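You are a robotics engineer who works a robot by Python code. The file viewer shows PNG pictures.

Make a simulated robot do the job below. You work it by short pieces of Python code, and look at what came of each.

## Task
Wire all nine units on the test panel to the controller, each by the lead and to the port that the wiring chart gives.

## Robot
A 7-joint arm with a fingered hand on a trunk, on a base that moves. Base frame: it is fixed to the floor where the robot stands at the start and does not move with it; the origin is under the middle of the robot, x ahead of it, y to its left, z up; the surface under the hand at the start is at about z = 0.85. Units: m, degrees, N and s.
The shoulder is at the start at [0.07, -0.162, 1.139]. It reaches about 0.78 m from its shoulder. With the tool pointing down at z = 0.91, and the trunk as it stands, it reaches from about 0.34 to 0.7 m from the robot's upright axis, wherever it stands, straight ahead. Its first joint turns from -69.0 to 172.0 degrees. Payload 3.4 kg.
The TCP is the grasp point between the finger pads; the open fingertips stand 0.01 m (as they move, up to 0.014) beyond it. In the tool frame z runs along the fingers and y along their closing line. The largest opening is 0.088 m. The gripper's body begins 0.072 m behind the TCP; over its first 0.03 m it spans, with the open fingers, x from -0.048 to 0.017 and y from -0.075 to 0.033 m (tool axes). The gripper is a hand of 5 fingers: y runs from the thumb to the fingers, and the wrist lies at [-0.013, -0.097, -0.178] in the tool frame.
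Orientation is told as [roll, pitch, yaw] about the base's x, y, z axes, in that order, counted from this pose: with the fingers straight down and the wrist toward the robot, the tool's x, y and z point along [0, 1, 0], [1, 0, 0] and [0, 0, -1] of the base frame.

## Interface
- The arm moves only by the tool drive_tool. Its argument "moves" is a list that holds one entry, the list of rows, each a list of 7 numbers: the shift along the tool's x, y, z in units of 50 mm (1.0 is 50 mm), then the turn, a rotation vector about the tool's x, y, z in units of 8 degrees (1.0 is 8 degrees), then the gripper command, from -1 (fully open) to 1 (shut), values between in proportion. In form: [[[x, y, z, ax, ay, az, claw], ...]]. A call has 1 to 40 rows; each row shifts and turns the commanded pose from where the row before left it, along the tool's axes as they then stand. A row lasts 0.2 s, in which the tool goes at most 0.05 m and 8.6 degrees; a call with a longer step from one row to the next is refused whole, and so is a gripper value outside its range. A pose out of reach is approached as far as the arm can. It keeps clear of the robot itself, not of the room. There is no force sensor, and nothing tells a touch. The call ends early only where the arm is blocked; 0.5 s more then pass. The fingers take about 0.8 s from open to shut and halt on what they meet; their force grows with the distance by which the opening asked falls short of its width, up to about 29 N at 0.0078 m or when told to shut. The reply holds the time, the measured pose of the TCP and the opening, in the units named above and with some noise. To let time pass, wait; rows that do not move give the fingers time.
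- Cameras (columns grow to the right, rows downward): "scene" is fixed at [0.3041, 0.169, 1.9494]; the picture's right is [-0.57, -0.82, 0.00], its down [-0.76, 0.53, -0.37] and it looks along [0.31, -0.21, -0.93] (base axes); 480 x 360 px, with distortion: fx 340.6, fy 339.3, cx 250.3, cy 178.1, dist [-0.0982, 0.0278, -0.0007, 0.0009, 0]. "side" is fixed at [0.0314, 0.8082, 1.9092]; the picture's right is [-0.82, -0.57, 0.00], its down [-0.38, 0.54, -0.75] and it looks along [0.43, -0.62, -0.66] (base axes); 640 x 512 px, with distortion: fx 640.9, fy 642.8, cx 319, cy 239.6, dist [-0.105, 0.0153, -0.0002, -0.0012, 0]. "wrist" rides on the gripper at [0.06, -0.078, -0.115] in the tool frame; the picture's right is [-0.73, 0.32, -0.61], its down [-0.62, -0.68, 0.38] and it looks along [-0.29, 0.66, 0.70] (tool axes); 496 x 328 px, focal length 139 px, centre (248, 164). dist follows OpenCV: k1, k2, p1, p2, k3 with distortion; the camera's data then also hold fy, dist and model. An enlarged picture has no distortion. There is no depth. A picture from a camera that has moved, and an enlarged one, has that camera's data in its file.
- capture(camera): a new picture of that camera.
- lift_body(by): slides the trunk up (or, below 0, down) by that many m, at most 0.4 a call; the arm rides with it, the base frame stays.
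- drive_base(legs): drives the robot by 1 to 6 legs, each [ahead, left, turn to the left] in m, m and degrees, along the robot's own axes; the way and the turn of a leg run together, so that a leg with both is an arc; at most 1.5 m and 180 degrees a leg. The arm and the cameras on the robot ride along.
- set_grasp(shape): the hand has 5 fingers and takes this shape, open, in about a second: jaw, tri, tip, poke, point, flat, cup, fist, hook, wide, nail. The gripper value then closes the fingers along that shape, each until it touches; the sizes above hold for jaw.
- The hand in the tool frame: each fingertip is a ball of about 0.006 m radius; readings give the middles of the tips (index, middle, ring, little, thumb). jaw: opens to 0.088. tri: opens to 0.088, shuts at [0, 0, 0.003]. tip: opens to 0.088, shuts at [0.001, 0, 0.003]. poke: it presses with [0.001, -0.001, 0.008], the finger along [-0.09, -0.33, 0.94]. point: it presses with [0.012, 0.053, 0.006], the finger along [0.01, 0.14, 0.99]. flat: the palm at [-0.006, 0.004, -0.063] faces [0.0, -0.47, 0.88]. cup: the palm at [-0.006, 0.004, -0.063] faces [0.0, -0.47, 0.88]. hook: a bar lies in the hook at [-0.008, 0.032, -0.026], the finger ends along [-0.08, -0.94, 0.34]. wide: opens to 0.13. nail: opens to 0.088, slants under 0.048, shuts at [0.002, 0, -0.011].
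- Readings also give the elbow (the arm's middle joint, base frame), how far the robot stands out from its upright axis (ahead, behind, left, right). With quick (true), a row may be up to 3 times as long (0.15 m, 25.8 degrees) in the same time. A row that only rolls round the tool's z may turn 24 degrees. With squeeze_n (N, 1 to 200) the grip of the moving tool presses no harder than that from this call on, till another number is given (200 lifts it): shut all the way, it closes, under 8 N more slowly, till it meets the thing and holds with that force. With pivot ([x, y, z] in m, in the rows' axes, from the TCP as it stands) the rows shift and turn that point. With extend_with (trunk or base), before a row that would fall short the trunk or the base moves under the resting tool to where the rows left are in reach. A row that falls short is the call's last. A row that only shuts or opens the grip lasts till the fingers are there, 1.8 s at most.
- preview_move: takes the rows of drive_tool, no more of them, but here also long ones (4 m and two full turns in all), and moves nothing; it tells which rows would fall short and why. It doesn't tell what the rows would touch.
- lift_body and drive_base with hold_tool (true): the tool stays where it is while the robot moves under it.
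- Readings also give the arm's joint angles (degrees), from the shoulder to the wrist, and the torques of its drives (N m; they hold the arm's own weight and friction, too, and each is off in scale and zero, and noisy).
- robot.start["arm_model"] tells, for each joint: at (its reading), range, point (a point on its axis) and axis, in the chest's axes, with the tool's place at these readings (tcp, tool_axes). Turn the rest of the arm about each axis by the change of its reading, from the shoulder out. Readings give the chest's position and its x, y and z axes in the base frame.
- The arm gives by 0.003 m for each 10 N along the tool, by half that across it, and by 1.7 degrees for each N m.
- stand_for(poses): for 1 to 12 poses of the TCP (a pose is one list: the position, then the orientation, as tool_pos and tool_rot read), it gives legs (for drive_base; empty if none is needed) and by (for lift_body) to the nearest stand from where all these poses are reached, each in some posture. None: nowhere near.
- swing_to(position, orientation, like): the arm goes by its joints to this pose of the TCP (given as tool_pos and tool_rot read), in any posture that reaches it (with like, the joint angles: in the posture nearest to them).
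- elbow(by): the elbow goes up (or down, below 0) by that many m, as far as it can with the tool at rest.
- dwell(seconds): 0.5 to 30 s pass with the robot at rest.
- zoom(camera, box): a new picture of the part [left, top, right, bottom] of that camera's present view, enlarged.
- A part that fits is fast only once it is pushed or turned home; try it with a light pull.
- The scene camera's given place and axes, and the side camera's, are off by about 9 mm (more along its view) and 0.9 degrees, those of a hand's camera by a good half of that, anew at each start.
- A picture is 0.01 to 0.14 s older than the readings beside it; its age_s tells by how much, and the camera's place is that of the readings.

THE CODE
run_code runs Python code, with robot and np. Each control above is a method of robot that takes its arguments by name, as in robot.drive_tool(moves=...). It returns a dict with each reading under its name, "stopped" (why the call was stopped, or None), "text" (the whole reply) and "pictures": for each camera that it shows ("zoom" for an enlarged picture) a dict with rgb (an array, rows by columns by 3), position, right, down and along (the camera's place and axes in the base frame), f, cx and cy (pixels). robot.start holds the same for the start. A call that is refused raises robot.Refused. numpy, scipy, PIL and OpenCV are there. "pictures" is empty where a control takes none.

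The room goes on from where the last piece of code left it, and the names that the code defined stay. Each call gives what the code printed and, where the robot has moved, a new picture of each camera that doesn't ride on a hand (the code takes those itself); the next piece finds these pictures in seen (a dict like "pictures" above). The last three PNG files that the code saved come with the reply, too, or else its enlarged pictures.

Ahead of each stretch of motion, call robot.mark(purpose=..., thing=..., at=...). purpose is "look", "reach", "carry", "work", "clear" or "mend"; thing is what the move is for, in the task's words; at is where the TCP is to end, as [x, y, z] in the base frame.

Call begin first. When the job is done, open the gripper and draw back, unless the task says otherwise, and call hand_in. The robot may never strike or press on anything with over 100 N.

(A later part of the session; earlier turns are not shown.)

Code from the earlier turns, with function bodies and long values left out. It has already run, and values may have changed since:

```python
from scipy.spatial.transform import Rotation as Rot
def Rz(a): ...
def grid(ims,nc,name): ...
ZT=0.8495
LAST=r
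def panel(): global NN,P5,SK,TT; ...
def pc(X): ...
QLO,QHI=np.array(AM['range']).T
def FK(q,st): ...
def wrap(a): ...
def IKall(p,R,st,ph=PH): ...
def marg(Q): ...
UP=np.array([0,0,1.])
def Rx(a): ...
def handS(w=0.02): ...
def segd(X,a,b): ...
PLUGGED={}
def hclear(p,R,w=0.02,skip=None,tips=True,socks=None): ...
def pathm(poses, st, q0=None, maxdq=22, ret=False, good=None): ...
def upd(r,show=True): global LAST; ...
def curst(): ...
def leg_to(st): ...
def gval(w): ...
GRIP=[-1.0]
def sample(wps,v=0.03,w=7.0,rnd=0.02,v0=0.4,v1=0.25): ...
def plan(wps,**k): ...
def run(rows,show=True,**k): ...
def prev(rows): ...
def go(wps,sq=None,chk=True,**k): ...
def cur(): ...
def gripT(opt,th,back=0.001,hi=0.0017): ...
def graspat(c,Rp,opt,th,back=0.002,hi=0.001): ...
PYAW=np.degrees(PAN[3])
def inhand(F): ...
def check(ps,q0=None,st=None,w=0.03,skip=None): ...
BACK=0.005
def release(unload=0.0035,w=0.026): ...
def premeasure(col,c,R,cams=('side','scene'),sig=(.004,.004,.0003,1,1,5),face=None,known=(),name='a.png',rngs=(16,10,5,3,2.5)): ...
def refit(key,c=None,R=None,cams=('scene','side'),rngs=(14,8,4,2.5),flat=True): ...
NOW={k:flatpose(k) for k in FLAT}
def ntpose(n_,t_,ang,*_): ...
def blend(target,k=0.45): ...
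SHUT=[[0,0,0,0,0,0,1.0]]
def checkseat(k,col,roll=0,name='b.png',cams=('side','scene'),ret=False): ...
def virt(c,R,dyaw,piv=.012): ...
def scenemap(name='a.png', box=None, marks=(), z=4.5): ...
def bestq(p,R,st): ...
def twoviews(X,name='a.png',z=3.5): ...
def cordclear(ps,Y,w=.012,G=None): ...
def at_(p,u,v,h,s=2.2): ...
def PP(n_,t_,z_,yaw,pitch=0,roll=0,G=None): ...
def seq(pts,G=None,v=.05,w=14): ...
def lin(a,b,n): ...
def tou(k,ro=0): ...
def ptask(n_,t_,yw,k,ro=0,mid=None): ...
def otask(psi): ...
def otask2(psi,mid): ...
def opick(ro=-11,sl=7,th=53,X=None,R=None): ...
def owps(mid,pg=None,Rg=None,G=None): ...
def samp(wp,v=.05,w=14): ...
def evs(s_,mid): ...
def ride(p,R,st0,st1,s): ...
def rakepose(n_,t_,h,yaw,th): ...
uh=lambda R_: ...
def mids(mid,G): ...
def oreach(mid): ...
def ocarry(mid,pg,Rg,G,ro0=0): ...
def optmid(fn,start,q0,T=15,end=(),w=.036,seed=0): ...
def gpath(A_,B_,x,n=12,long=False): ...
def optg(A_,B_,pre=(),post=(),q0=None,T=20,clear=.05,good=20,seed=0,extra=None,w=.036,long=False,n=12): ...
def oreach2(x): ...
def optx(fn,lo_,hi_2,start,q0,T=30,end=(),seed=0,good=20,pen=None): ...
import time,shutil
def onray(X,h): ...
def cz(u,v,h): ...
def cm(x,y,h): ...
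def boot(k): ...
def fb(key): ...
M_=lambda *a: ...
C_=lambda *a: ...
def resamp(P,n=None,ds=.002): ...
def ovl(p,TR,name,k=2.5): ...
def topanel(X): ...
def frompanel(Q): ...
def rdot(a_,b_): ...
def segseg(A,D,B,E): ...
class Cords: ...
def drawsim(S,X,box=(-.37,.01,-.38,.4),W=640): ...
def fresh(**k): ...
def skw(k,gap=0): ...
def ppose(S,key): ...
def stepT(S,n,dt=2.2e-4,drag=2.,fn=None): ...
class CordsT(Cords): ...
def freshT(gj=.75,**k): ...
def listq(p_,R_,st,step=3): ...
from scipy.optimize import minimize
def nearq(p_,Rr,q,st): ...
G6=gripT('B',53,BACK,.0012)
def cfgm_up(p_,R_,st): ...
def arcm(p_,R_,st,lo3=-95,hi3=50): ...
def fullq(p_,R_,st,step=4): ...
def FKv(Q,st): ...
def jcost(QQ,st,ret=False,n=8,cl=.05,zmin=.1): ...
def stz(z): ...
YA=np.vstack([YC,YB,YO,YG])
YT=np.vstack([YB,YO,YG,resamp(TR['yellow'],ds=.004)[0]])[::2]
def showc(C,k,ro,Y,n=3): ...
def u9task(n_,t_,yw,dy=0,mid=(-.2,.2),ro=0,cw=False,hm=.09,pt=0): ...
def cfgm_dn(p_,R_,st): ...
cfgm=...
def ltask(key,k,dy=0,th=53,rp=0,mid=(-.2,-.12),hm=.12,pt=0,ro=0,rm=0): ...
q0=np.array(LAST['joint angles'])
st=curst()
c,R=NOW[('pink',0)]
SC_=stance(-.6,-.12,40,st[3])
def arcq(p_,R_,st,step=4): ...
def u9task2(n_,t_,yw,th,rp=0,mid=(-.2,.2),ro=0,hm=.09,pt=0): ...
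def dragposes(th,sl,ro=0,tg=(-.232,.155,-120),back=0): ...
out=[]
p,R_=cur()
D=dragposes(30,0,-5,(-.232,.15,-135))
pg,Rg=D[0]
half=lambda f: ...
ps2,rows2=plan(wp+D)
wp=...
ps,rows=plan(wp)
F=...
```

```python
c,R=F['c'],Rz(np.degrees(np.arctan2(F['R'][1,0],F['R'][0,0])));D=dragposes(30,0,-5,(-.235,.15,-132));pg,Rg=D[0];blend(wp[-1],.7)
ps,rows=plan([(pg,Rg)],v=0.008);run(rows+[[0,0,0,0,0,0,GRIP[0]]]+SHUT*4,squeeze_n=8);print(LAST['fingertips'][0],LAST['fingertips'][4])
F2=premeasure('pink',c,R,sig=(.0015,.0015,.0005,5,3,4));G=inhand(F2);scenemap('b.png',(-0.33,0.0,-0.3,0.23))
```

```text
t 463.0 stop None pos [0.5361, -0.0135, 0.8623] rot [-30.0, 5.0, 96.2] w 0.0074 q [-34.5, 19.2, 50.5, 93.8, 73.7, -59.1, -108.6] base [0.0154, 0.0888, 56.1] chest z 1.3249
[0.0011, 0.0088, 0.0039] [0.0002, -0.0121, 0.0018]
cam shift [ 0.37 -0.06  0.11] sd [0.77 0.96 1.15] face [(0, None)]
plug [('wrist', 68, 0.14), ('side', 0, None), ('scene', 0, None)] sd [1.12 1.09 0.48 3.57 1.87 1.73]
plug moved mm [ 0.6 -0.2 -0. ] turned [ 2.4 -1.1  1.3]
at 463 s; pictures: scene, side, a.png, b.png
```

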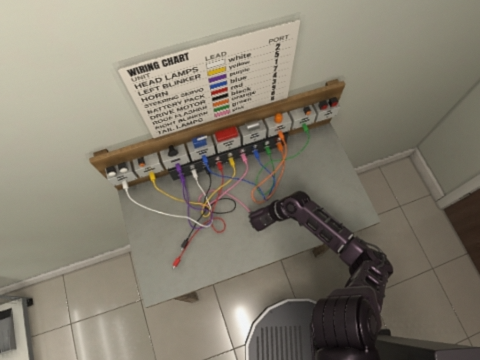

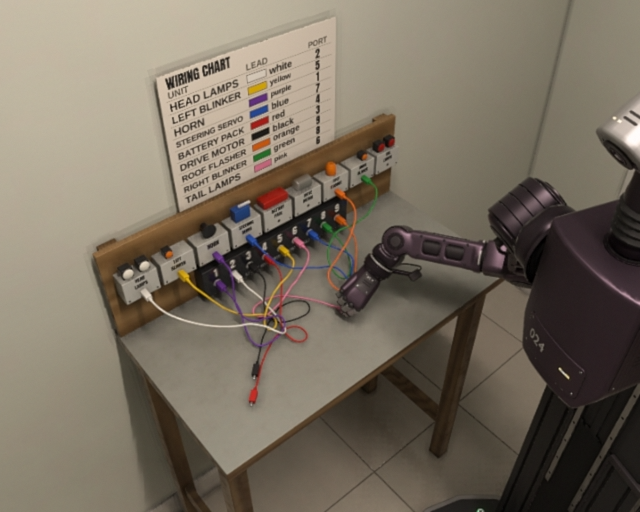

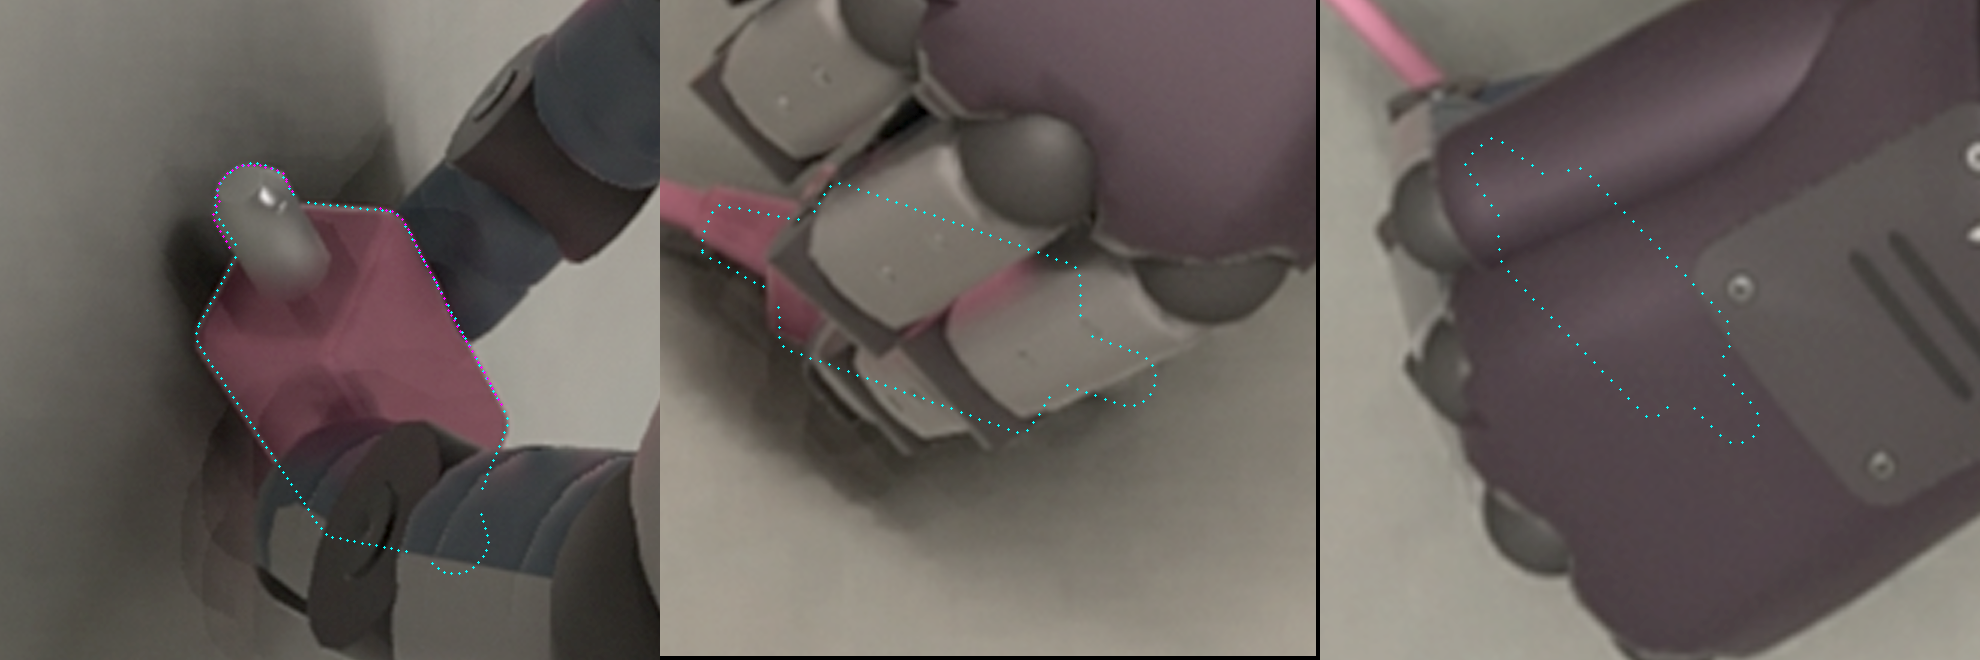

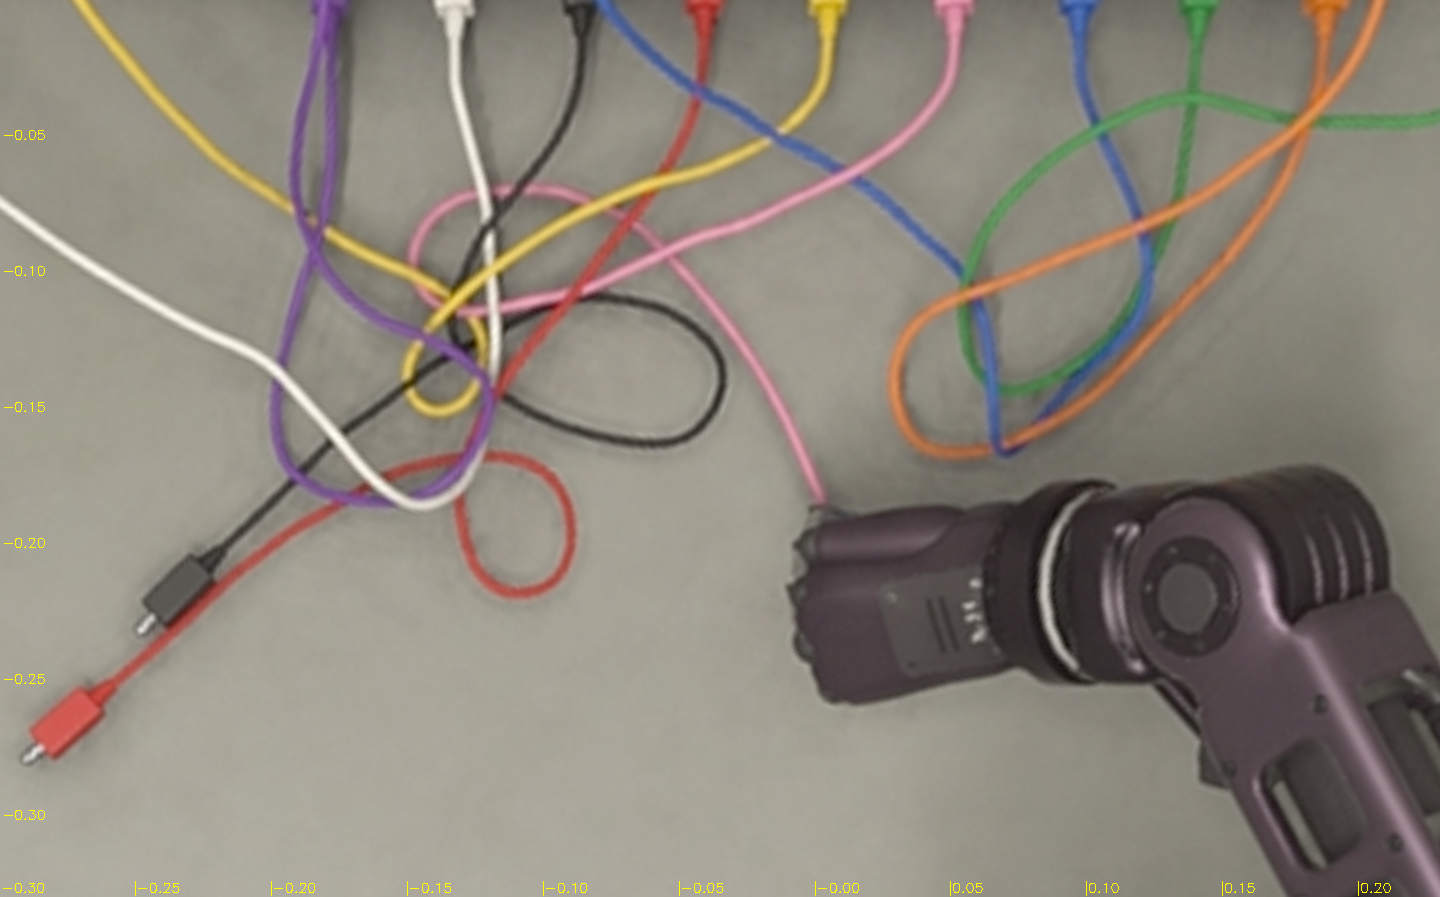

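```python
p,R_=cur();tg=(-.238,.148,-132)
def mvd(n_,t_,yw,h):
    Dz=Rz(yw-wrap(np.degrees(np.arctan2(R[1,0],R[0,0]))-PYAW));return ntpose(n_,t_,0)[0]+Dz@(p-c)+UP*h,Dz@R_
wp=[mvd(-.219,.019,-158,.006),mvd(-.235,.08,-146,.008),mvd(tg[0],tg[1]-.006,tg[2]-1,.005),mvd(*tg,.0003)]
robot.mark(purpose='carry',thing='free plug of the pink lead, to where it can be taken for U9',at=[float(a) for a in wp[-1][0]])
go(wp,v=.02,rnd=.008);scenemap('b.png',(-0.33,0.0,-0.3,0.23))
```

```text
t 465.2 stop None pos [0.4796, -0.1377, 0.8632] rot [-30.2, 4.9, 122.7] w 0.0079 q [-51.3, 29.3, 52.2, 71.2, 105.6, -73.9, -155.5] base [0.0154, 0.0889, 56.1] chest z 1.3239
err n,t,z mm [ 0.21 -1.56 -0.43] rot [ 0.2  -0.18 -0.31]
at 466 s; pictures: scene, side, b.png
```

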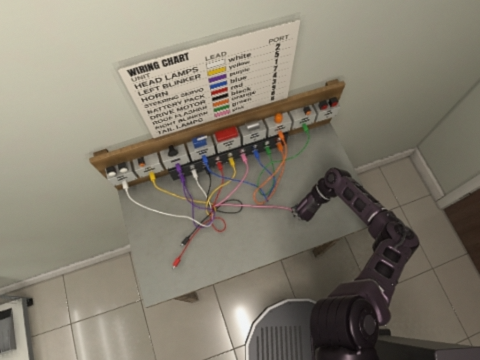

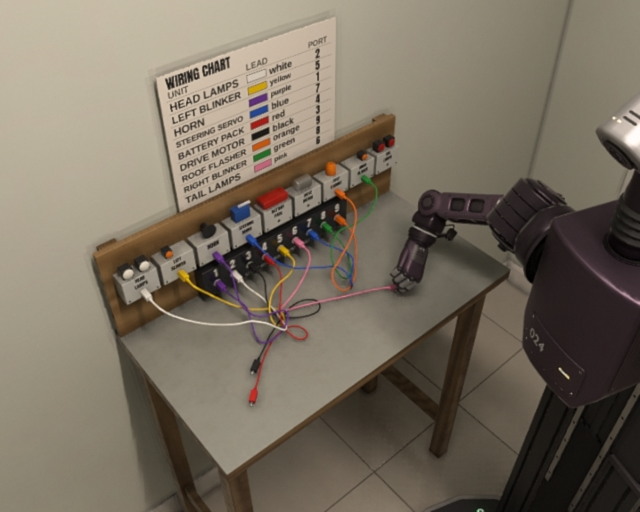

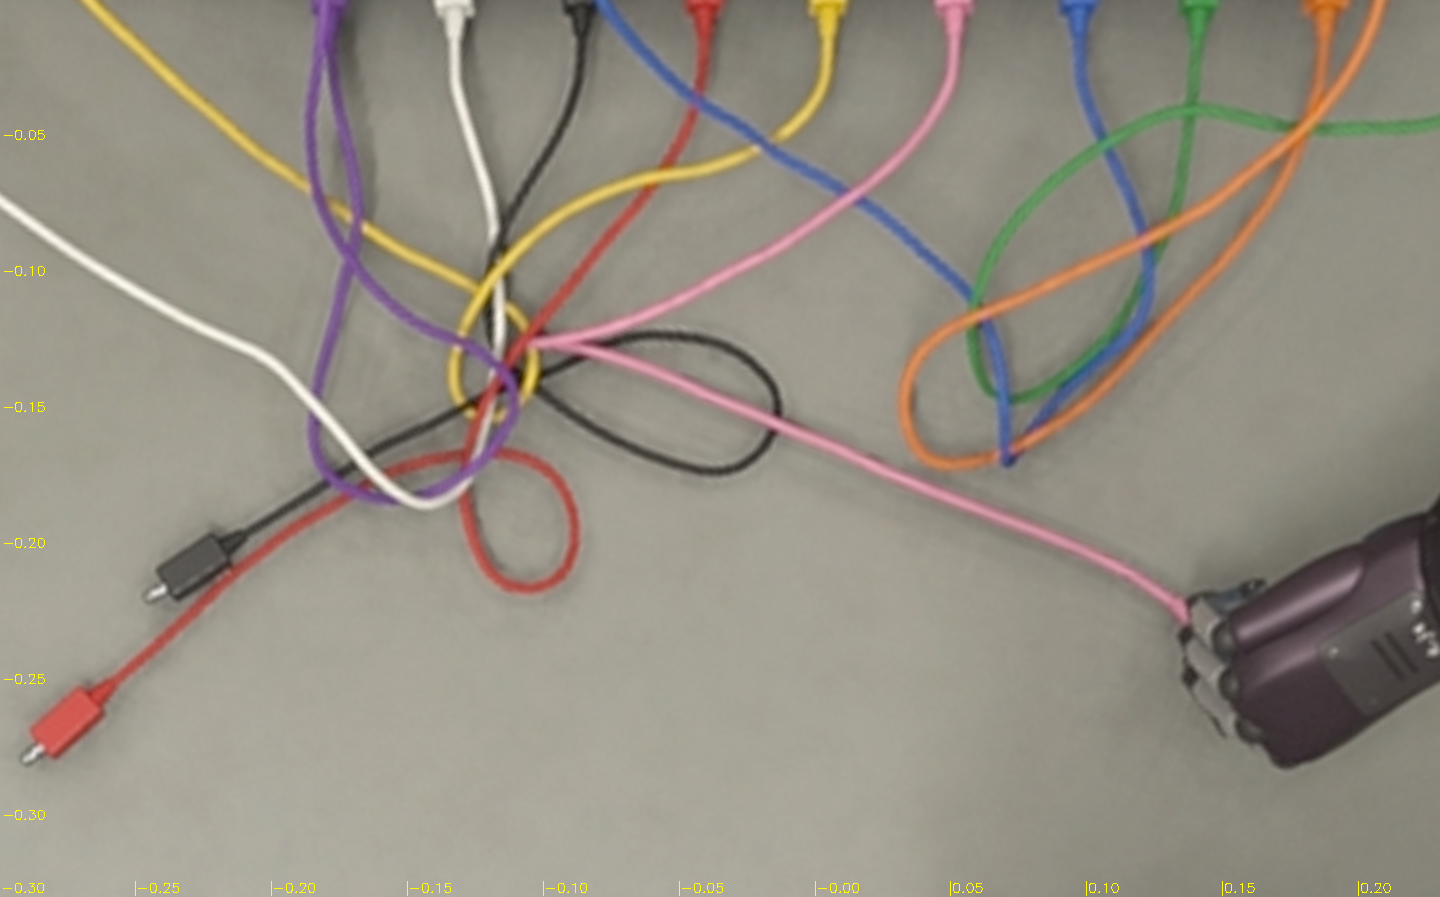

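```python
ims=refit(('black',1),*ntpose(-.209,-.228,122))+refit(('red',1),*NOW[('red',1)]);grid(ims,4,'a.png')
for dy_,th,rp in [(0,52,0),(0,52,-7),(-10,52,-7),(-15,50,-8),(-20,50,-8),(-20,46,-8),(-25,50,-8)]:
    cv,Rv=virt(*NOW[('black',1)],dy_,.005);a_,b_,G_=graspat(cv,Rv@Rx(rp),'B',th,BACK,.002);H=handS(.02);Xh=topanel(a_+H[:,:3]@b_.T);Xw=a_+H[15:,:3]@b_.T
    dd=np.min([np.minimum(segd(Xw,SK[k]-NN*.003,SK[k]-NN*.022)-.0075,segd(Xw,SK[k]-NN*.022,SK[k]-NN*.036)-.003)-H[15:,3] for k in PLUGGED],0);print(dy_,th,rp,(dd*1e3).round(),Xh[22].round(3),Xh[21].round(3),bestq(a_,b_,SC_))
```

```text
('black', 1) n,t,z [-0.2101 -0.228   0.8591] rpy [ -0.5   2.4 107.7] rel yaw 123 moved 1.2 [96, 136]
('red', 1) n,t,z [-0.2673 -0.2748  0.8585] rpy [ -0.7  -0.8 116.8] rel yaw 132 moved 0.2 [93, 133]
0 52 0 [168. 156. 110.  72.  39.  -3. -37.   8.  30.] [-0.059 -0.152  0.042] [-0.054 -0.163  0.131] (6, [67, 36, -138, 55, -9, 75, -37])
0 52 -7 [174. 163. 116.  81.  45.   7. -21.   8.  37.] [-0.063 -0.149  0.052] [-0.068 -0.155  0.141] (15, [67, 42, -130, 64, -18, 66, -36])
-10 52 -7 [179. 170. 126.  90.  57.  25.   3.  19.  47.] [-0.078 -0.125  0.052] [-0.082 -0.131  0.141] (22, [64, 48, -124, 70, -18, 59, -31])
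-15 50 -8 [184. 176. 133.  98.  65.  37.  13.  32.  59.] [-0.089 -0.115  0.059] [-0.095 -0.124  0.147] (28, [59, 52, -114, 76, -27, 53, -21])
-20 50 -8 [186. 179. 138. 104.  72.  47.  17.  42.  70.] [-0.099 -0.105  0.059] [-0.104 -0.115  0.147] (32, [57, 54, -113, 79, -25, 49, -20])
-20 46 -8 [188. 181. 140. 106.  72.  47.  25.  46.  73.] [-0.101 -0.108  0.068] [-0.107 -0.123  0.156] (33, [56, 55, -109, 82, -34, 48, -10])
-25 50 -8 [188. 182. 143. 110.  80.  52.  23.  51.  79.] [-0.11  -0.096  0.059] [-0.114 -0.106  0.147] (36, [52, 57, -105, 82, -29, 45, -15])
at 466 s; pictures: a.png
```

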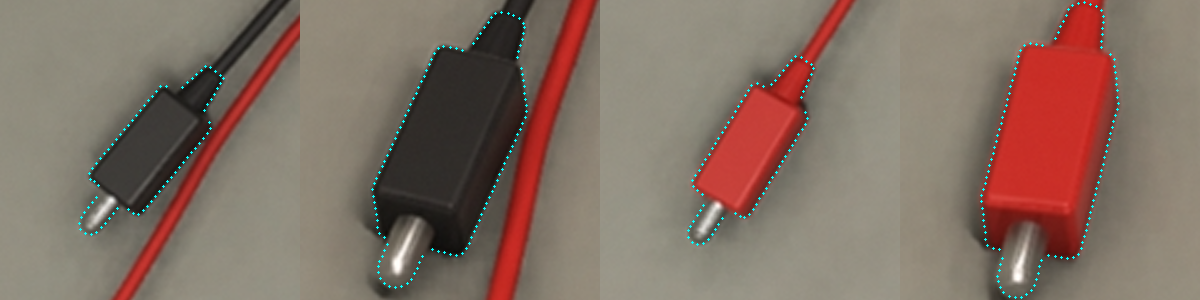

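```python
p,R_=cur();Rn=Rz(-8)@R_@Rot.from_euler('y',0,degrees=True).as_matrix()
Gt=gripT('B',42,0,.0012);up1=PP(-.245,.125,ZT+.085,36,0,-3,Gt)
robot.mark(purpose='clear',thing='free plug of the pink lead',at=[float(a) for a in up1[0]])
GRIP[0]=gval(.024);ps,rows=plan([(p+UP*.025,R_),up1],v=.025);rows=[[0,0,0,0,0,0,gval(.024)]]+rows;t=prev(rows);print(t);check(ps)
print([round(hclear(*ride(*up1,curst(),SC_,s))[0],3) for s in np.linspace(0,1,5)],[pc(ride(*up1,curst(),SC_,s)[0]).round(3) for s in (.5,1)])
if t.startswith('every'):run(rows)
ims=refit(('pink',0),*ntpose(-.236,.145,-120),rngs=(25,14,8,4,2.5));grid(ims,2,'a.png')
```

```text
every row is in reach
rows 6 clear 0.0116 sphere 0 row 0 margin 8 [ -56.   17.   64.   93.  108.  -68. -145.]
[np.float64(0.079), np.float64(0.079), np.float64(0.079), np.float64(0.079), np.float64(0.079)] [array([-0.214,  0.17 ,  0.942]), array([-0.214,  0.201,  0.942])]
t 467.9 stop None pos [0.478, -0.1171, 0.9397] rot [-41.9, 2.9, 111.0] w 0.0254 q [-56.8, 17.2, 63.0, 93.2, 109.4, -67.2, -145.7] base [0.0154, 0.0888, 56.1] chest z 1.3247
('pink', 0) n,t,z [-0.2298  0.1349  0.8587] rpy [  -0.    0. -143.] rel yaw -128 moved 11.9 [11, 0]
at 468 s; pictures: scene, side, a.png
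```

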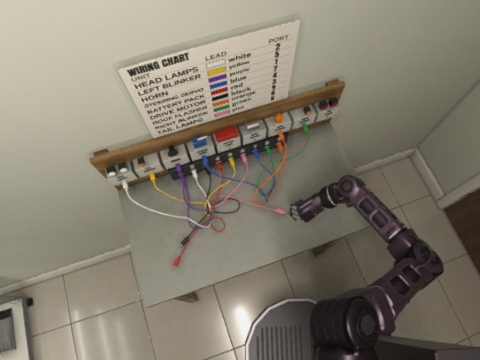

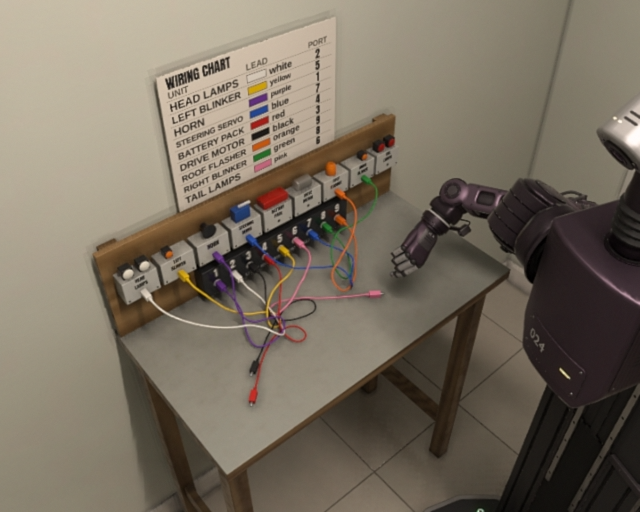

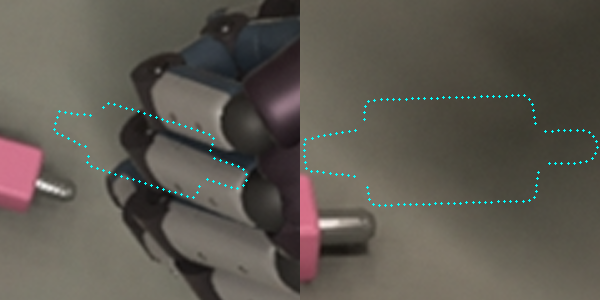

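```python
scenemap('b.png',(-0.33,0.0,-0.3,0.23));ims=refit(('pink',0),*ntpose(-.228,.095,-124),rngs=(25,14,8,4,2.5));ims+=refit(('black',1),*NOW[('black',1)]);grid(ims,4,'a.png');twoviews(ntpose(-.15,-.1,0)[0],'c.png',z=4.5)
```

```text
('pink', 0) n,t,z [-0.22    0.0974  0.8584] rpy [   0.     0.3 -141.8] rel yaw -127 moved 8.3 [89, 136]
('black', 1) n,t,z [-0.2112 -0.2315  0.859 ] rpy [ -0.4   1.3 109.4] rel yaw 124 moved 3.7 [95, 132]
at 468 s; pictures: b.png, a.png, c.png
```

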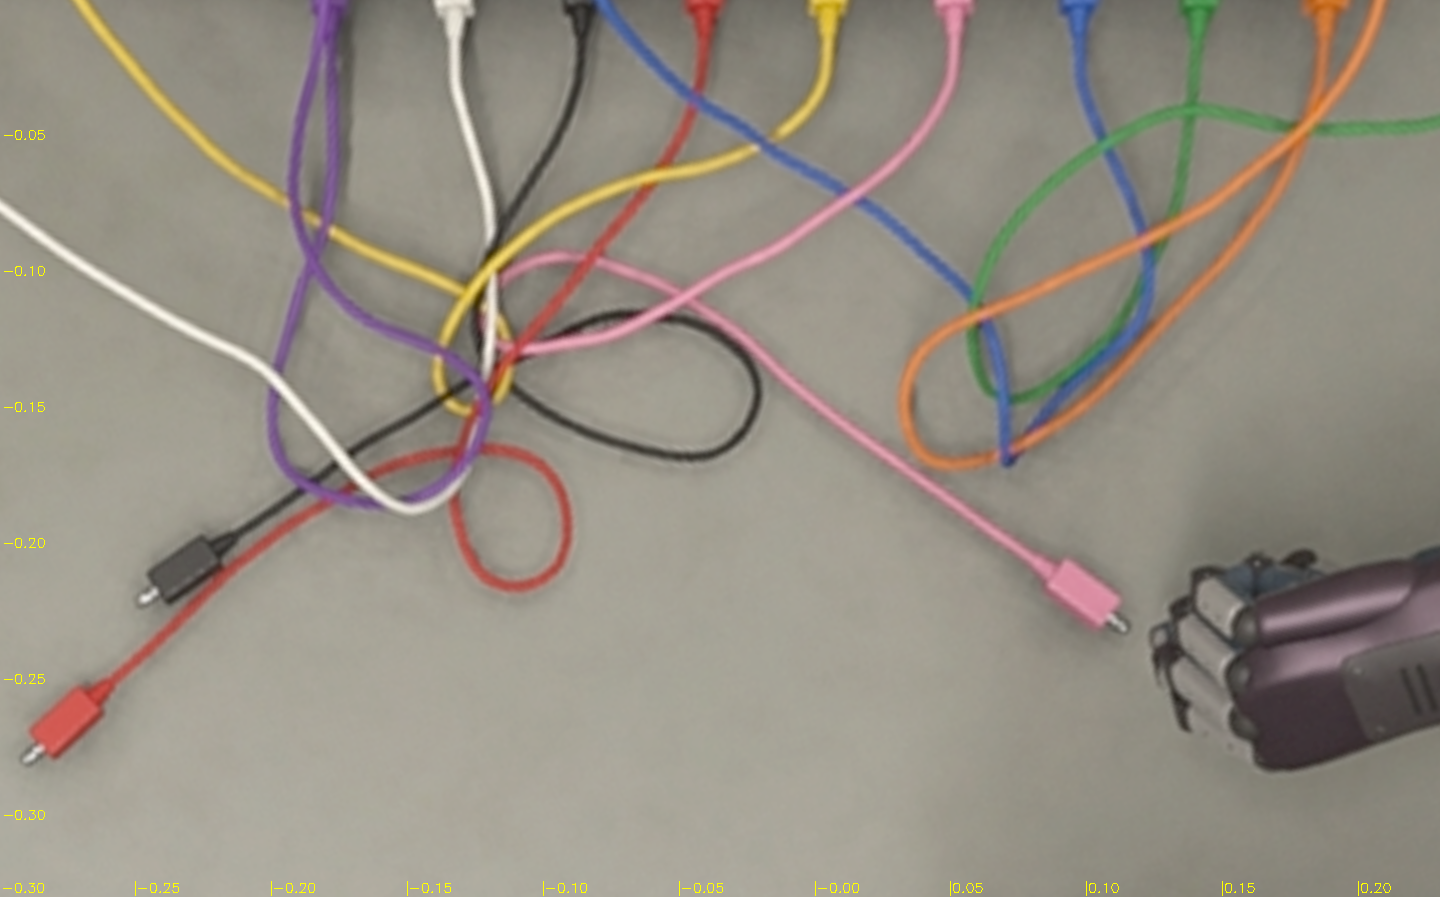

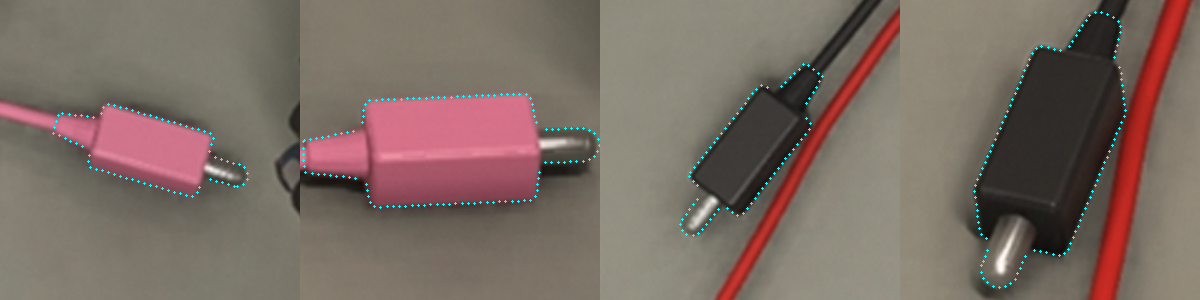

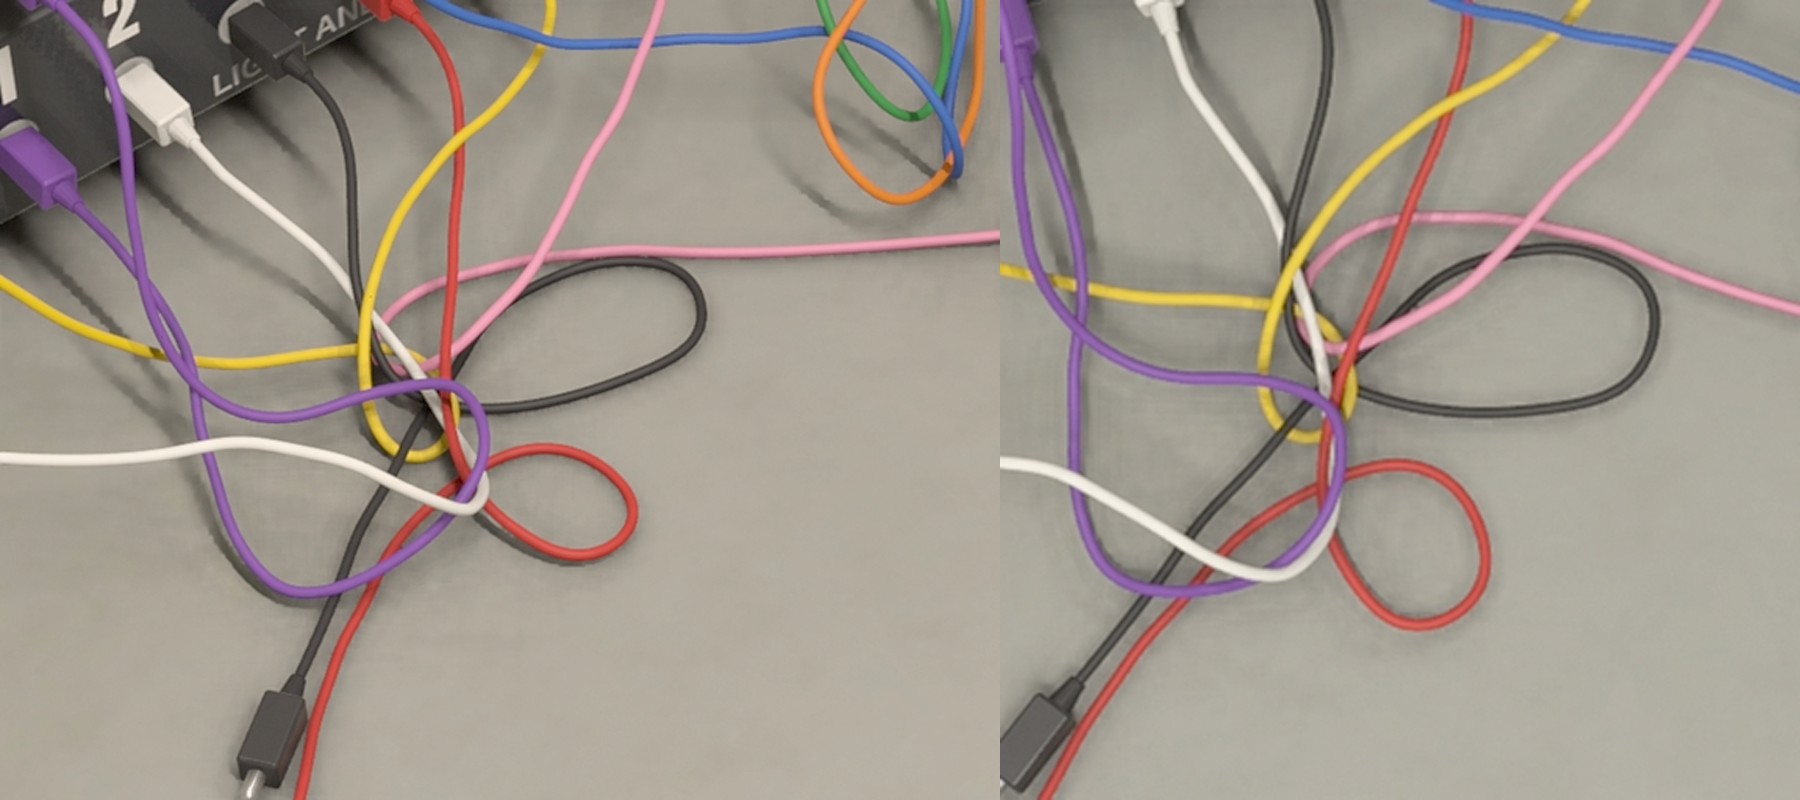

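```python
def redgrasp():
    cv,Rv=virt(*NOW[('red',1)],-8,.005);return graspat(cv,Rv@Rx(-4),'B',53,BACK,.0018)
pg,Rg,G=redgrasp();B_=(pg+UP*.08,Rg);q0=np.array(LAST['joint angles']);stS=SC_
qB=nearq(*B_,np.array([63,42,-120,78,-22,56,-25]),stS);print(qB.round(),bestq(*B_,stS))
def jcost2(QQ,st,ret=False,cl=.075,zmin=.09):
    o=jcost(QQ,st,True,n=3,cl=cl,zmin=zmin);d=np.diff(QQ,axis=0);J=o[0]-.0006*np.abs(d).max(1).sum()+len(d)*((d*np.array([1,1,1,1,.6,.8,.6]))**2).sum()*8e-6+.01*(np.maximum(0,16-np.minimum(QQ-QLO,QHI-QQ)[1:-1])**2).sum();return (J,*o[1:]) if ret else J
g=np.array([[-50,22,50,95,105,-45,-140],[-45,28,38,100,95,-15,-120],[-45,32,30,102,60,12,-80],[-42,38,20,104,10,30,-40],[-38,42,5,102,-40,45,0],[-20,48,-30,98,-45,52,0],[15,48,-75,90,-35,55,-12],[45,45,-105,84,-28,56,-20.]])
t0=time.time();r=minimize(lambda x:jcost2(np.vstack([q0,x.reshape(-1,7)*50,qB]),stS),g.ravel()/50,method='L-BFGS-B',options=dict(maxiter=250,maxfun=30000))
QQ=np.vstack([q0,r.x.reshape(-1,7)*50,qB]);o=jcost2(QQ,stS,True);print(np.round(o[:4],2),time.time()-t0)
def pdesc(p_,Rr,G_=G6):
    e=Rot.from_matrix(Rz(-PYAW)@Rr@G_[1]).as_euler('xyz',degrees=True);return topanel(p_)[0].round(3),e[::-1].round()
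for q in QQ:print(q.round().astype(int),*pdesc(*FK(q,stS)[:2]))
```

```text
[  78.   45. -128.   88.  -24.   58.  -17.] (22, [75, 47, -123, 88, -29, 59, -14])
[  1.57   0.52 124.62   0.01] 24.077399253845215
[ -57   17   63   93  109  -67 -146] [-0.216  0.2    0.089] [ 4. 11. -3.]
[ -49   30   41  115  101  -59 -127] [-0.177 -0.016  0.111] [28. 11.  3.]
[ -38   41   14  123   82  -43 -105] [-0.198 -0.149  0.103] [35. 12.  4.]
[-26  54 -11 126  63 -26 -80] [-0.217 -0.211  0.101] [37. 11.  5.]
[-11  65 -34 124  45 -13 -57] [-0.221 -0.228  0.1  ] [40.  9.  6.]
[  6  71 -56 121  29   0 -42] [-0.226 -0.235  0.101] [46.  4.  7.]
[ 26  72 -78 115  14  12 -31] [-0.229 -0.241  0.101] [56. -0.  7.]
[ 45  70 -97 108   0  26 -20] [-0.234 -0.249  0.101] [69. -3.  7.]
[  64   62 -114   99  -13   42  -15] [-0.244 -0.259  0.102] [92. -5.  3.]
[  78   45 -128   88  -24   58  -17] [-0.264 -0.269  0.09 ] [124.   0.  -4.]
at 468 s; pictures: none, as the robot has not moved
```

```python
robot.mark(purpose='reach',thing='free plug of the red lead',at=[float(a) for a in pg])
leg=leg_to(SC_);print(leg);r=upd(robot.drive_base(legs=[leg]));st=curst();print(pc(np.r_[st[:2],0]).round(3),st[2]-PYAW,pdesc(*cur()))
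```

```text
[0.22523840152338623, -0.021056650827929343, -31.30909216130678]
t 470.3 stop None pos [0.4955, -0.1926, 0.94] rot [-41.8, 3.0, 80.2] w 0.0254 q [-56.7, 17.3, 63.1, 93.2, 109.4, -67.3, -145.7] base [0.2038, 0.2208, 25.4] chest z 1.3246
[-0.599 -0.124  0.   ] 40.41355223144333 (array([-0.21 ,  0.195,  0.088]), array([ 5., 11., -3.]))
at 470 s; pictures: scene, side
```

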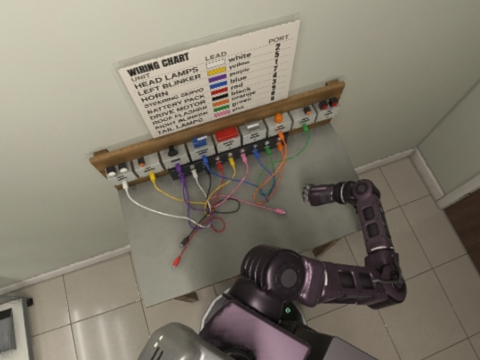

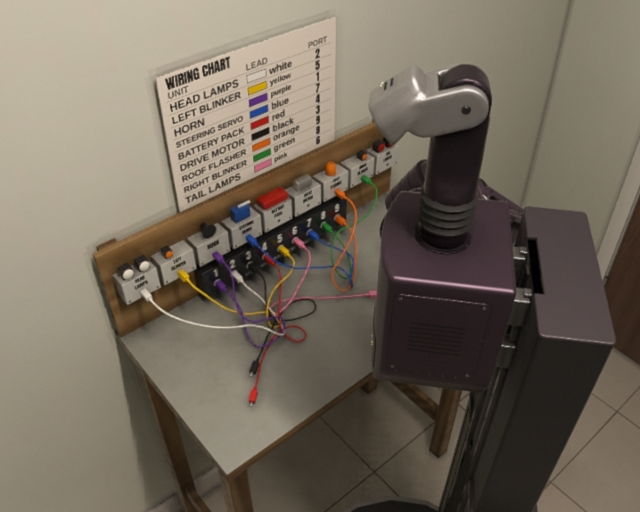

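```python
p,R_=cur();q0=np.array(LAST['joint angles']);st=curst();pg,Rg,G=redgrasp();B_=(pg+UP*.075,Rg)
def redwps(x):
    return [PP(x[0],x[1],ZT+x[2],x[3],x[4],x[5],G6),PP(x[6],x[7],ZT+x[8],x[9],x[10],x[11],G6),PP(x[12],x[13],ZT+x[14],x[15],x[16],x[17],G6),B_,(pg+UP*.02,Rg)]
x0=np.array([-.19,0,.115,22,8,3,-.2,-.18,.11,40,5,5,-.235,-.25,.105,80,-4,5])
sc=np.array([.03,.04,.015,14,14,14]*3);rng=np.random.default_rng(1);t0=time.time();RES=[]
import re
def tryx(x):
    wp=redwps(x);ps,rows=plan(wp+[(pg,Rg)],v=.04,w=8,rnd=.04)
    if len(rows)>40:return None
    t=prev(rows);return t,len(rows),ps
while time.time()-t0<45:
    x=x0+rng.normal(size=18)*sc*(len(RES)>0);o=tryx(x)
    if o is None:continue
    RES.append((o[0].startswith('every'),x,o[0],o[1]))
print(len(RES),sum(a_[0] for a_ in RES),LAST['t'])
for a_ in RES[:8]:print(a_[3],a_[2][:170])
```

```text
56 0 470.3
23 would fall short: row 21, 22, 23 (row 21: joint 6, 7 at its end (1 is at the shoulder); short by 0.02 m and 2.0 degrees; another posture of the arm reaches the last pose;
27 would fall short: row 22, 25, 26, 27 (row 22: joint 6, 7 at its end (1 is at the shoulder); short by 0.006 m and 4.0 degrees; another posture of the arm reaches the last 
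24 would fall short: row 22, 23, 24 (row 22: joint 6, 7 at its end (1 is at the shoulder); short by 0.021 m and 2.0 degrees; another posture of the arm reaches the last pose
25 would fall short: row 23, 24, 25 (row 23: joint 6, 7 at its end (1 is at the shoulder); short by 0.019 m and 2.0 degrees; another posture of the arm reaches the last pose
25 would fall short: row 23, 24, 25 (row 23: joint 6, 7 at its end (1 is at the shoulder); short by 0.025 m and 2.0 degrees; another posture of the arm reaches the last pose
26 would fall short: row 24, 25, 26 (row 24: joint 6, 7 at its end (1 is at the shoulder); short by 0.027 m and 2.0 degrees; another posture of the arm reaches the last pose
26 would fall short: row 24, 25, 26 (row 24: joint 6, 7 at its end (1 is at the shoulder); short by 0.017 m and 2.0 degrees; another posture of the arm reaches the last pose
25 would fall short: row 23, 24, 25 (row 23: joint 6, 7 at its end (1 is at the shoulder); short by 0.028 m and 2.0 degrees; another posture of the arm reaches the last pose
at 470 s; pictures: scene, side
```

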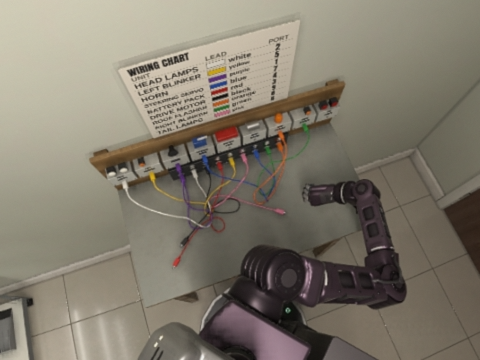

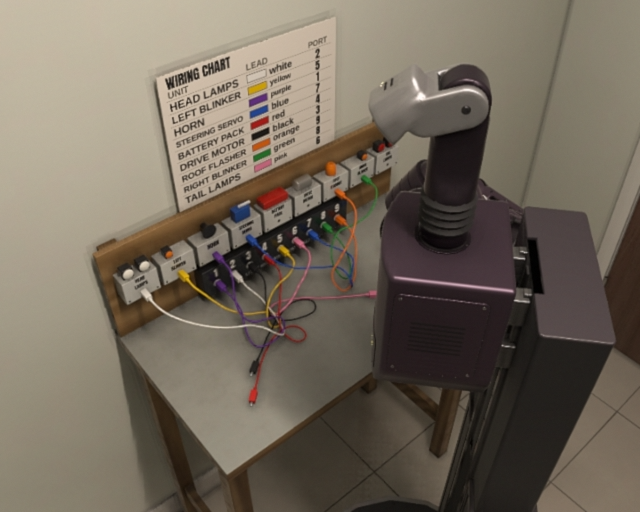

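```python
def negq(p_,Rr,st):
    Q,m=cfgm(p_,Rr,st)
    if Q is None:return -99,None
    m=np.where((Q[...,5]<0)&(Q[...,6]<0),m,-99);i=np.unravel_index(m.argmax(),m.shape);return round(m[i]),Q[i].round().astype(int).tolist()
for key in (('red',1),('black',1)):
    for dy_ in (-10,-16,-22):
        for th in (47,52):
            for rp in (-4,-9):
                cv,Rv=virt(*NOW[key],dy_,.005);a_,b_,G_=graspat(cv,Rv@Rx(rp),'B',th,BACK,.002);print(key[0],dy_,th,rp,negq(a_,b_,st),negq(a_+UP*.05,b_,st)[0])
```

```text
red -10 47 -4 (-2, [27, 40, -55, 77, 103, -83, -174]) 3
red -10 47 -9 (-1, [23, 40, -49, 82, 97, -82, -173]) 5
red -10 52 -4 (-8, [22, 36, -44, 74, 100, -89, -179]) -1
red -10 52 -9 (-8, [18, 36, -38, 79, 94, -88, -180]) 0
red -16 47 -4 (2, [24, 41, -52, 80, 103, -78, -170]) 8
red -16 47 -9 (3, [19, 41, -46, 85, 97, -77, -169]) 9
red -16 52 -4 (-4, [18, 38, -41, 77, 101, -84, -176]) 3
red -16 52 -9 (-4, [14, 37, -35, 82, 95, -84, -176]) 3
red -22 47 -4 (6, [20, 43, -49, 84, 103, -73, -166]) 12
red -22 47 -9 (7, [16, 42, -43, 88, 96, -73, -165]) 13
red -22 52 -4 (0, [14, 39, -38, 81, 101, -80, -172]) 6
red -22 52 -9 (0, [10, 38, -33, 86, 94, -79, -172]) 7
black -10 47 -4 (-7, [22, 43, -42, 71, 103, -87, -179]) -1
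black -10 47 -9 (-6, [17, 43, -36, 77, 97, -86, -178]) 0
black -10 52 -4 (-99, [16, 8, 25, 67, 42, -128, 163]) -6
black -10 52 -9 (-99, [14, 7, 26, 73, 41, -127, 161]) -5
black -16 47 -4 (-3, [18, 44, -39, 75, 104, -83, -175]) 3
black -16 47 -9 (-2, [13, 44, -32, 80, 98, -82, -174]) 4
black -16 52 -4 (-11, [13, 38, -25, 71, 98, -92, -180]) -2
black -16 52 -9 (-99, [11, 6, 27, 76, 44, -125, 166]) -1
black -22 47 -4 (1, [14, 45, -36, 78, 104, -79, -171]) 7
black -22 47 -9 (2, [9, 44, -29, 83, 97, -78, -170]) 8
black -22 52 -4 (-4, [10, 41, -25, 75, 101, -85, -176]) 2
black -22 52 -9 (-4, [6, 39, -20, 80, 95, -84, -176]) 3
at 470 s; pictures: none, as the robot has not moved
```

```python
def swinfo(qa,qb,st,n=17,v=False):
    Q=qa+(qb-qa)*np.linspace(0,1,n)[:,None];P,Rr,S_,E,W=FKv(Q,st);d=P[-1]-P[0];s=np.clip((P-P[0])@d/(d@d),0,1);dev=np.linalg.norm(P-P[0]-s[:,None]*d,axis=1).max();H=handS(.025)
    hz=min(((a_+H[:,:3]@b_.T)[:,2]-H[:,3]).min() for a_,b_ in zip(P,Rr))-ZT;cl=min(hclear(a_,b_,.025)[0] for a_,b_ in zip(P,Rr));L=np.linalg.norm(np.diff(P,axis=0),axis=1).sum()
    if v:
        for q,a_,b_,e_ in zip(Q[::2],P[::2],Rr[::2],E[::2]):print(q.round().astype(int),*pdesc(a_,b_),topanel(e_)[0].round(2))
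    return round(dev,3),round(L,3),round(hz,3),round(cl,3)
B_=(pg+UP*.09,Rg);Qb,mb=cfgm(*B_,st);cand=Qb[1][mb[1]>12];print(cand.round()[::2])
for qb in cand[::3]:print(qb.round(),swinfo(q0,qb,st))
swinfo(q0,cand[len(cand)//2],st,v=True)
```

```text
[[  83.   46. -134.   92.  -20.   56.  -20.]
 [  77.   49. -124.   92.  -29.   59.  -13.]
 [  69.   51. -112.   92.  -37.   62.   -7.]
 [  61.   53.  -99.   92.  -44.   66.   -2.]]
[  83.   46. -134.   92.  -20.   56.  -20.] (np.float64(0.241), np.float64(1.127), np.float64(-0.03), np.float64(-0.022))
[  73.   50. -118.   92.  -33.   60.  -10.] (np.float64(0.238), np.float64(1.112), np.float64(-0.026), np.float64(-0.023))
[ 61.  53. -99.  92. -44.  66.  -2.] (np.float64(0.247), np.float64(1.096), np.float64(-0.023), np.float64(-0.023))
[ -57   17   63   93  109  -67 -146] [-0.211  0.193  0.089] [ 5. 11. -3.] [-0.54  0.19  0.3 ]
[ -41   22   41   93   91  -51 -128] [-0.149  0.072  0.001] [ 3. 16. -2.] [-0.48  0.16  0.25]
[ -25   26   19   93   73  -35 -111] [-0.085 -0.067 -0.015] [ 4. 11. -2.] [-0.42  0.12  0.21]
[ -9  30  -3  93  54 -19 -94] [-0.04  -0.209  0.033] [ 9. -3.  2.] [-0.35  0.08  0.2 ]
[  6  34 -24  92  36  -3 -76] [-0.045 -0.338  0.117] [ 20. -21.   8.] [-0.29  0.04  0.21]
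[ 22  39 -46  92  18  14 -59] [-0.109 -0.427  0.189] [ 40. -37.  10.] [-0.24  0.01  0.24]
[ 38  43 -68  92   0  30 -42] [-0.204 -0.45   0.206] [ 73. -42.   1.] [-0.2  -0.01  0.29]
[ 54  47 -90  92 -19  46 -24] [-0.269 -0.395  0.161] [105. -28.  -8.] [-0.17 -0.01  0.33]
[  69   51 -112   92  -37   62   -7] [-0.264 -0.269  0.1  ] [124.   0.  -4.] [-0.15 -0.    0.39]
at 470 s; pictures: none, as the robot has not moved
```

```python
def jac7(q,st):
    Q=np.vstack([q,q+np.eye(7)*.05]);P,Rr,*_=FKv(Q,st);return P[0],Rr[0],np.vstack([(P[1:]-P[0]).T,Rot.from_matrix(Rr[1:]@Rr[0].T).as_rotvec().T*.2])/np.radians(.05)
def follow(ps,q,st,sub=3,lam=.004):
    q=np.array(q,float);out=[]
    for a_,b_,*_ in ps:
        for i in range(sub):
            P,Rr,J=jac7(q,st);e=np.r_[a_-P,Rot.from_matrix(b_@Rr.T).as_rotvec()*.2]/(sub-i);mg=np.minimum(q-QLO,QHI-q);w=np.clip(mg/15,.03,1);Jw=J*w
            q=np.clip(q+np.degrees(w*(Jw.T@np.linalg.solve(Jw@Jw.T+lam**2*np.eye(6),e))),QLO,QHI)
        out.append(q.copy())
    return np.array(out)
B_=(pg+UP*.075,Rg)
def redwps(b,y2=22,h=.14):
    return [PP(-.19,.02,ZT+.12,4,b*.45+5,-1,G6),PP(-.195,-.12,ZT+h,y2-8,b,0,G6),PP(-.21,-.2,ZT+h,y2+30,b,0,G6),PP(-.24,-.25,ZT+.12,92,b*.45,-2,G6),B_,(pg+UP*.02,Rg)]
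for b in (0,-15,-25,-35,-45):
    ps,rows=plan(redwps(b)+[(pg,Rg)],v=.04,w=8,rnd=.04);Qf=follow(ps,q0,st);i=np.abs(Qf[:,5]).argmin();print(b,len(rows),Qf[i].round(),Qf[-1].round(),prev(rows)[:110])
```

```text
0 25 [ -52.    9.   45.  131.   80.  -47. -114.] [  27.   40.  -54.   77.  105.  -81. -172.] would fall short: row 23, 24, 25 (row 23: joint 6, 7 at its end (1 is at the shoulder); short by 0.021 m and 2
-15 25 [ -44.   -2.   35.  133.   80.  -44. -137.] [  27.   40.  -54.   77.  105.  -81. -172.] would fall short: row 23, 24, 25 (row 23: joint 6, 7 at its end (1 is at the shoulder); short by 0.025 m and 2
-25 26 [ -43.   -8.   39.  128.   92.  -46. -158.] [  27.   40.  -54.   77.  105.  -81. -172.] would fall short: row 24, 25, 26 (row 24: joint 6, 7 at its end (1 is at the shoulder); short by 0.03 m and 2.
-35 26 [ -45.   -6.   49.  124.   99.  -49. -156.] [  27.   40.  -54.   77.  105.  -81. -172.] would fall short: row 7, 8, 9, 21, 22, 23, 24, 25, 26 (row 7: the arm would meet the robot's body; short by 0.
-45 27 [ -46.   -5.   53.  120.  103.  -51. -157.] [  27.   40.  -54.   77.  105.  -81. -172.] would fall short: row 6, 7, 8, 9, 10, 20, 21, 22, 23, 24, 25, 26 (row 6: the arm would meet the robot's body;
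at 470 s; pictures: scene, side
```

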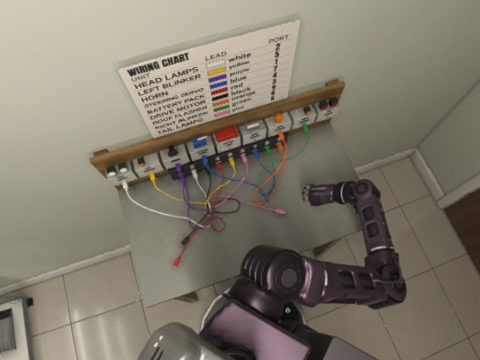

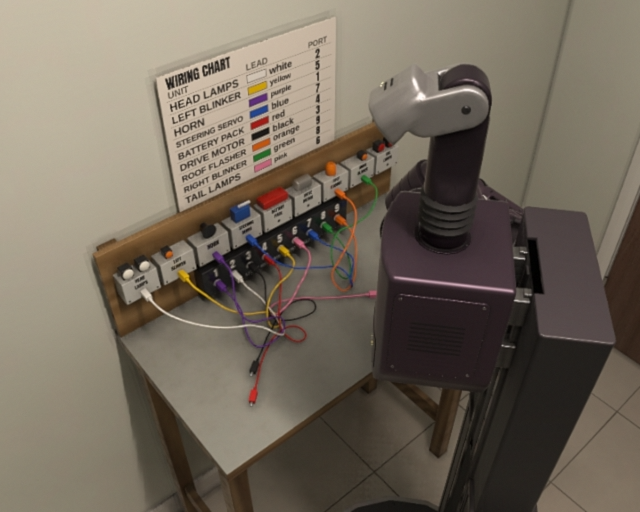

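```python
X_=PP(-.215,-.2,ZT+.115,30,4,0,G6);wp=[PP(-.2,.02,ZT+.125,14,8,-1,G6),X_];ps,rows=plan(wp,v=.035);Qf=follow(ps,q0,st);print(Qf[-1].round(),prev(rows),min(hclear(a_,b_,.025)[0] for a_,b_,g_ in ps),cordclear(ps,YA,.025),topanel(FK(Qf[-1],st)[3])[0].round(3))
Q,m=cfgm(*X_,st);El=IKall(*X_,st)[1]
def after(X_,pt,ro=0,y=62):
    return [PP(-.225,-.23,ZT+.112,y,pt,ro,G6),PP(-.245,-.255,ZT+.1,95,pt*.5,-2+ro*.5,G6),B_,(pg+UP*.02,Rg)]
for i in range(48,80,3):
    b_=0 if Q[0,i,5]<0 else 1
    if m[b_,i]<0:continue
    o=[]
    for pt in range(-24,25,4):
        ps2=sample([(*X_,0)]+after(X_,pt)+[(pg,Rg)],v=.03,w=7);Qf=follow(ps2,Q[b_,i],st);o.append('%d:%d'%(pt,marg(Qf).min()) if Qf[-1,5]>0 else '.')
    print(i,round(m[b_,i]),Q[b_,i].round().astype(int),topanel(El[i])[0].round(2),' '.join(o))
```

```text
[ -32.   14.   17.  134.   58.  -58. -105.] every row is in reach 0.08211147959481468 (np.float64(0.0059), 5, 5) [-0.49   0.104  0.205]
57 10 [  62   77 -127  134  -50  -37   45] [-0.2   0.13  0.41] . . . . . . . . 8:6 12:10 16:10 20:1 24:0
60 10 [ 12  79 -72 134 -41 -29  30] [-0.23  0.16  0.39] . . . . . . 0:2 4:7 8:10 12:5 16:0 20:0 .
63 10 [-21  72 -33 134 -23 -23   7] [-0.27  0.18  0.36] -24:1 -20:2 -16:2 -12:2 -8:3 -4:4 0:9 4:11 8:6 12:0 16:0 . .
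66 10 [-32  63 -16 134   4 -21 -24] [-0.31  0.19  0.33] -24:4 -20:5 -16:5 -12:7 -8:9 -4:11 0:11 4:9 8:1 12:0 . . .
69 10 [-36  53  -7 134  28 -24 -54] [-0.35  0.2   0.3 ] -24:9 -20:10 -16:11 -12:11 -8:11 -4:11 0:9 4:2 . . . . .
72 10 [-37  43   0 134  44 -31 -75] [-0.39  0.19  0.27] -24:11 -20:11 -16:11 -12:11 -8:11 -4:11 . . . . . . .
75 10 [-36  33   6 134  52 -40 -88] [-0.43  0.17  0.25] . . . . . . . . . . . . .
78 10 [-34  23  12 134  56 -49 -98] [-0.46  0.14  0.22] . . . . . . . . . . . . .
at 470 s; pictures: scene, side
```

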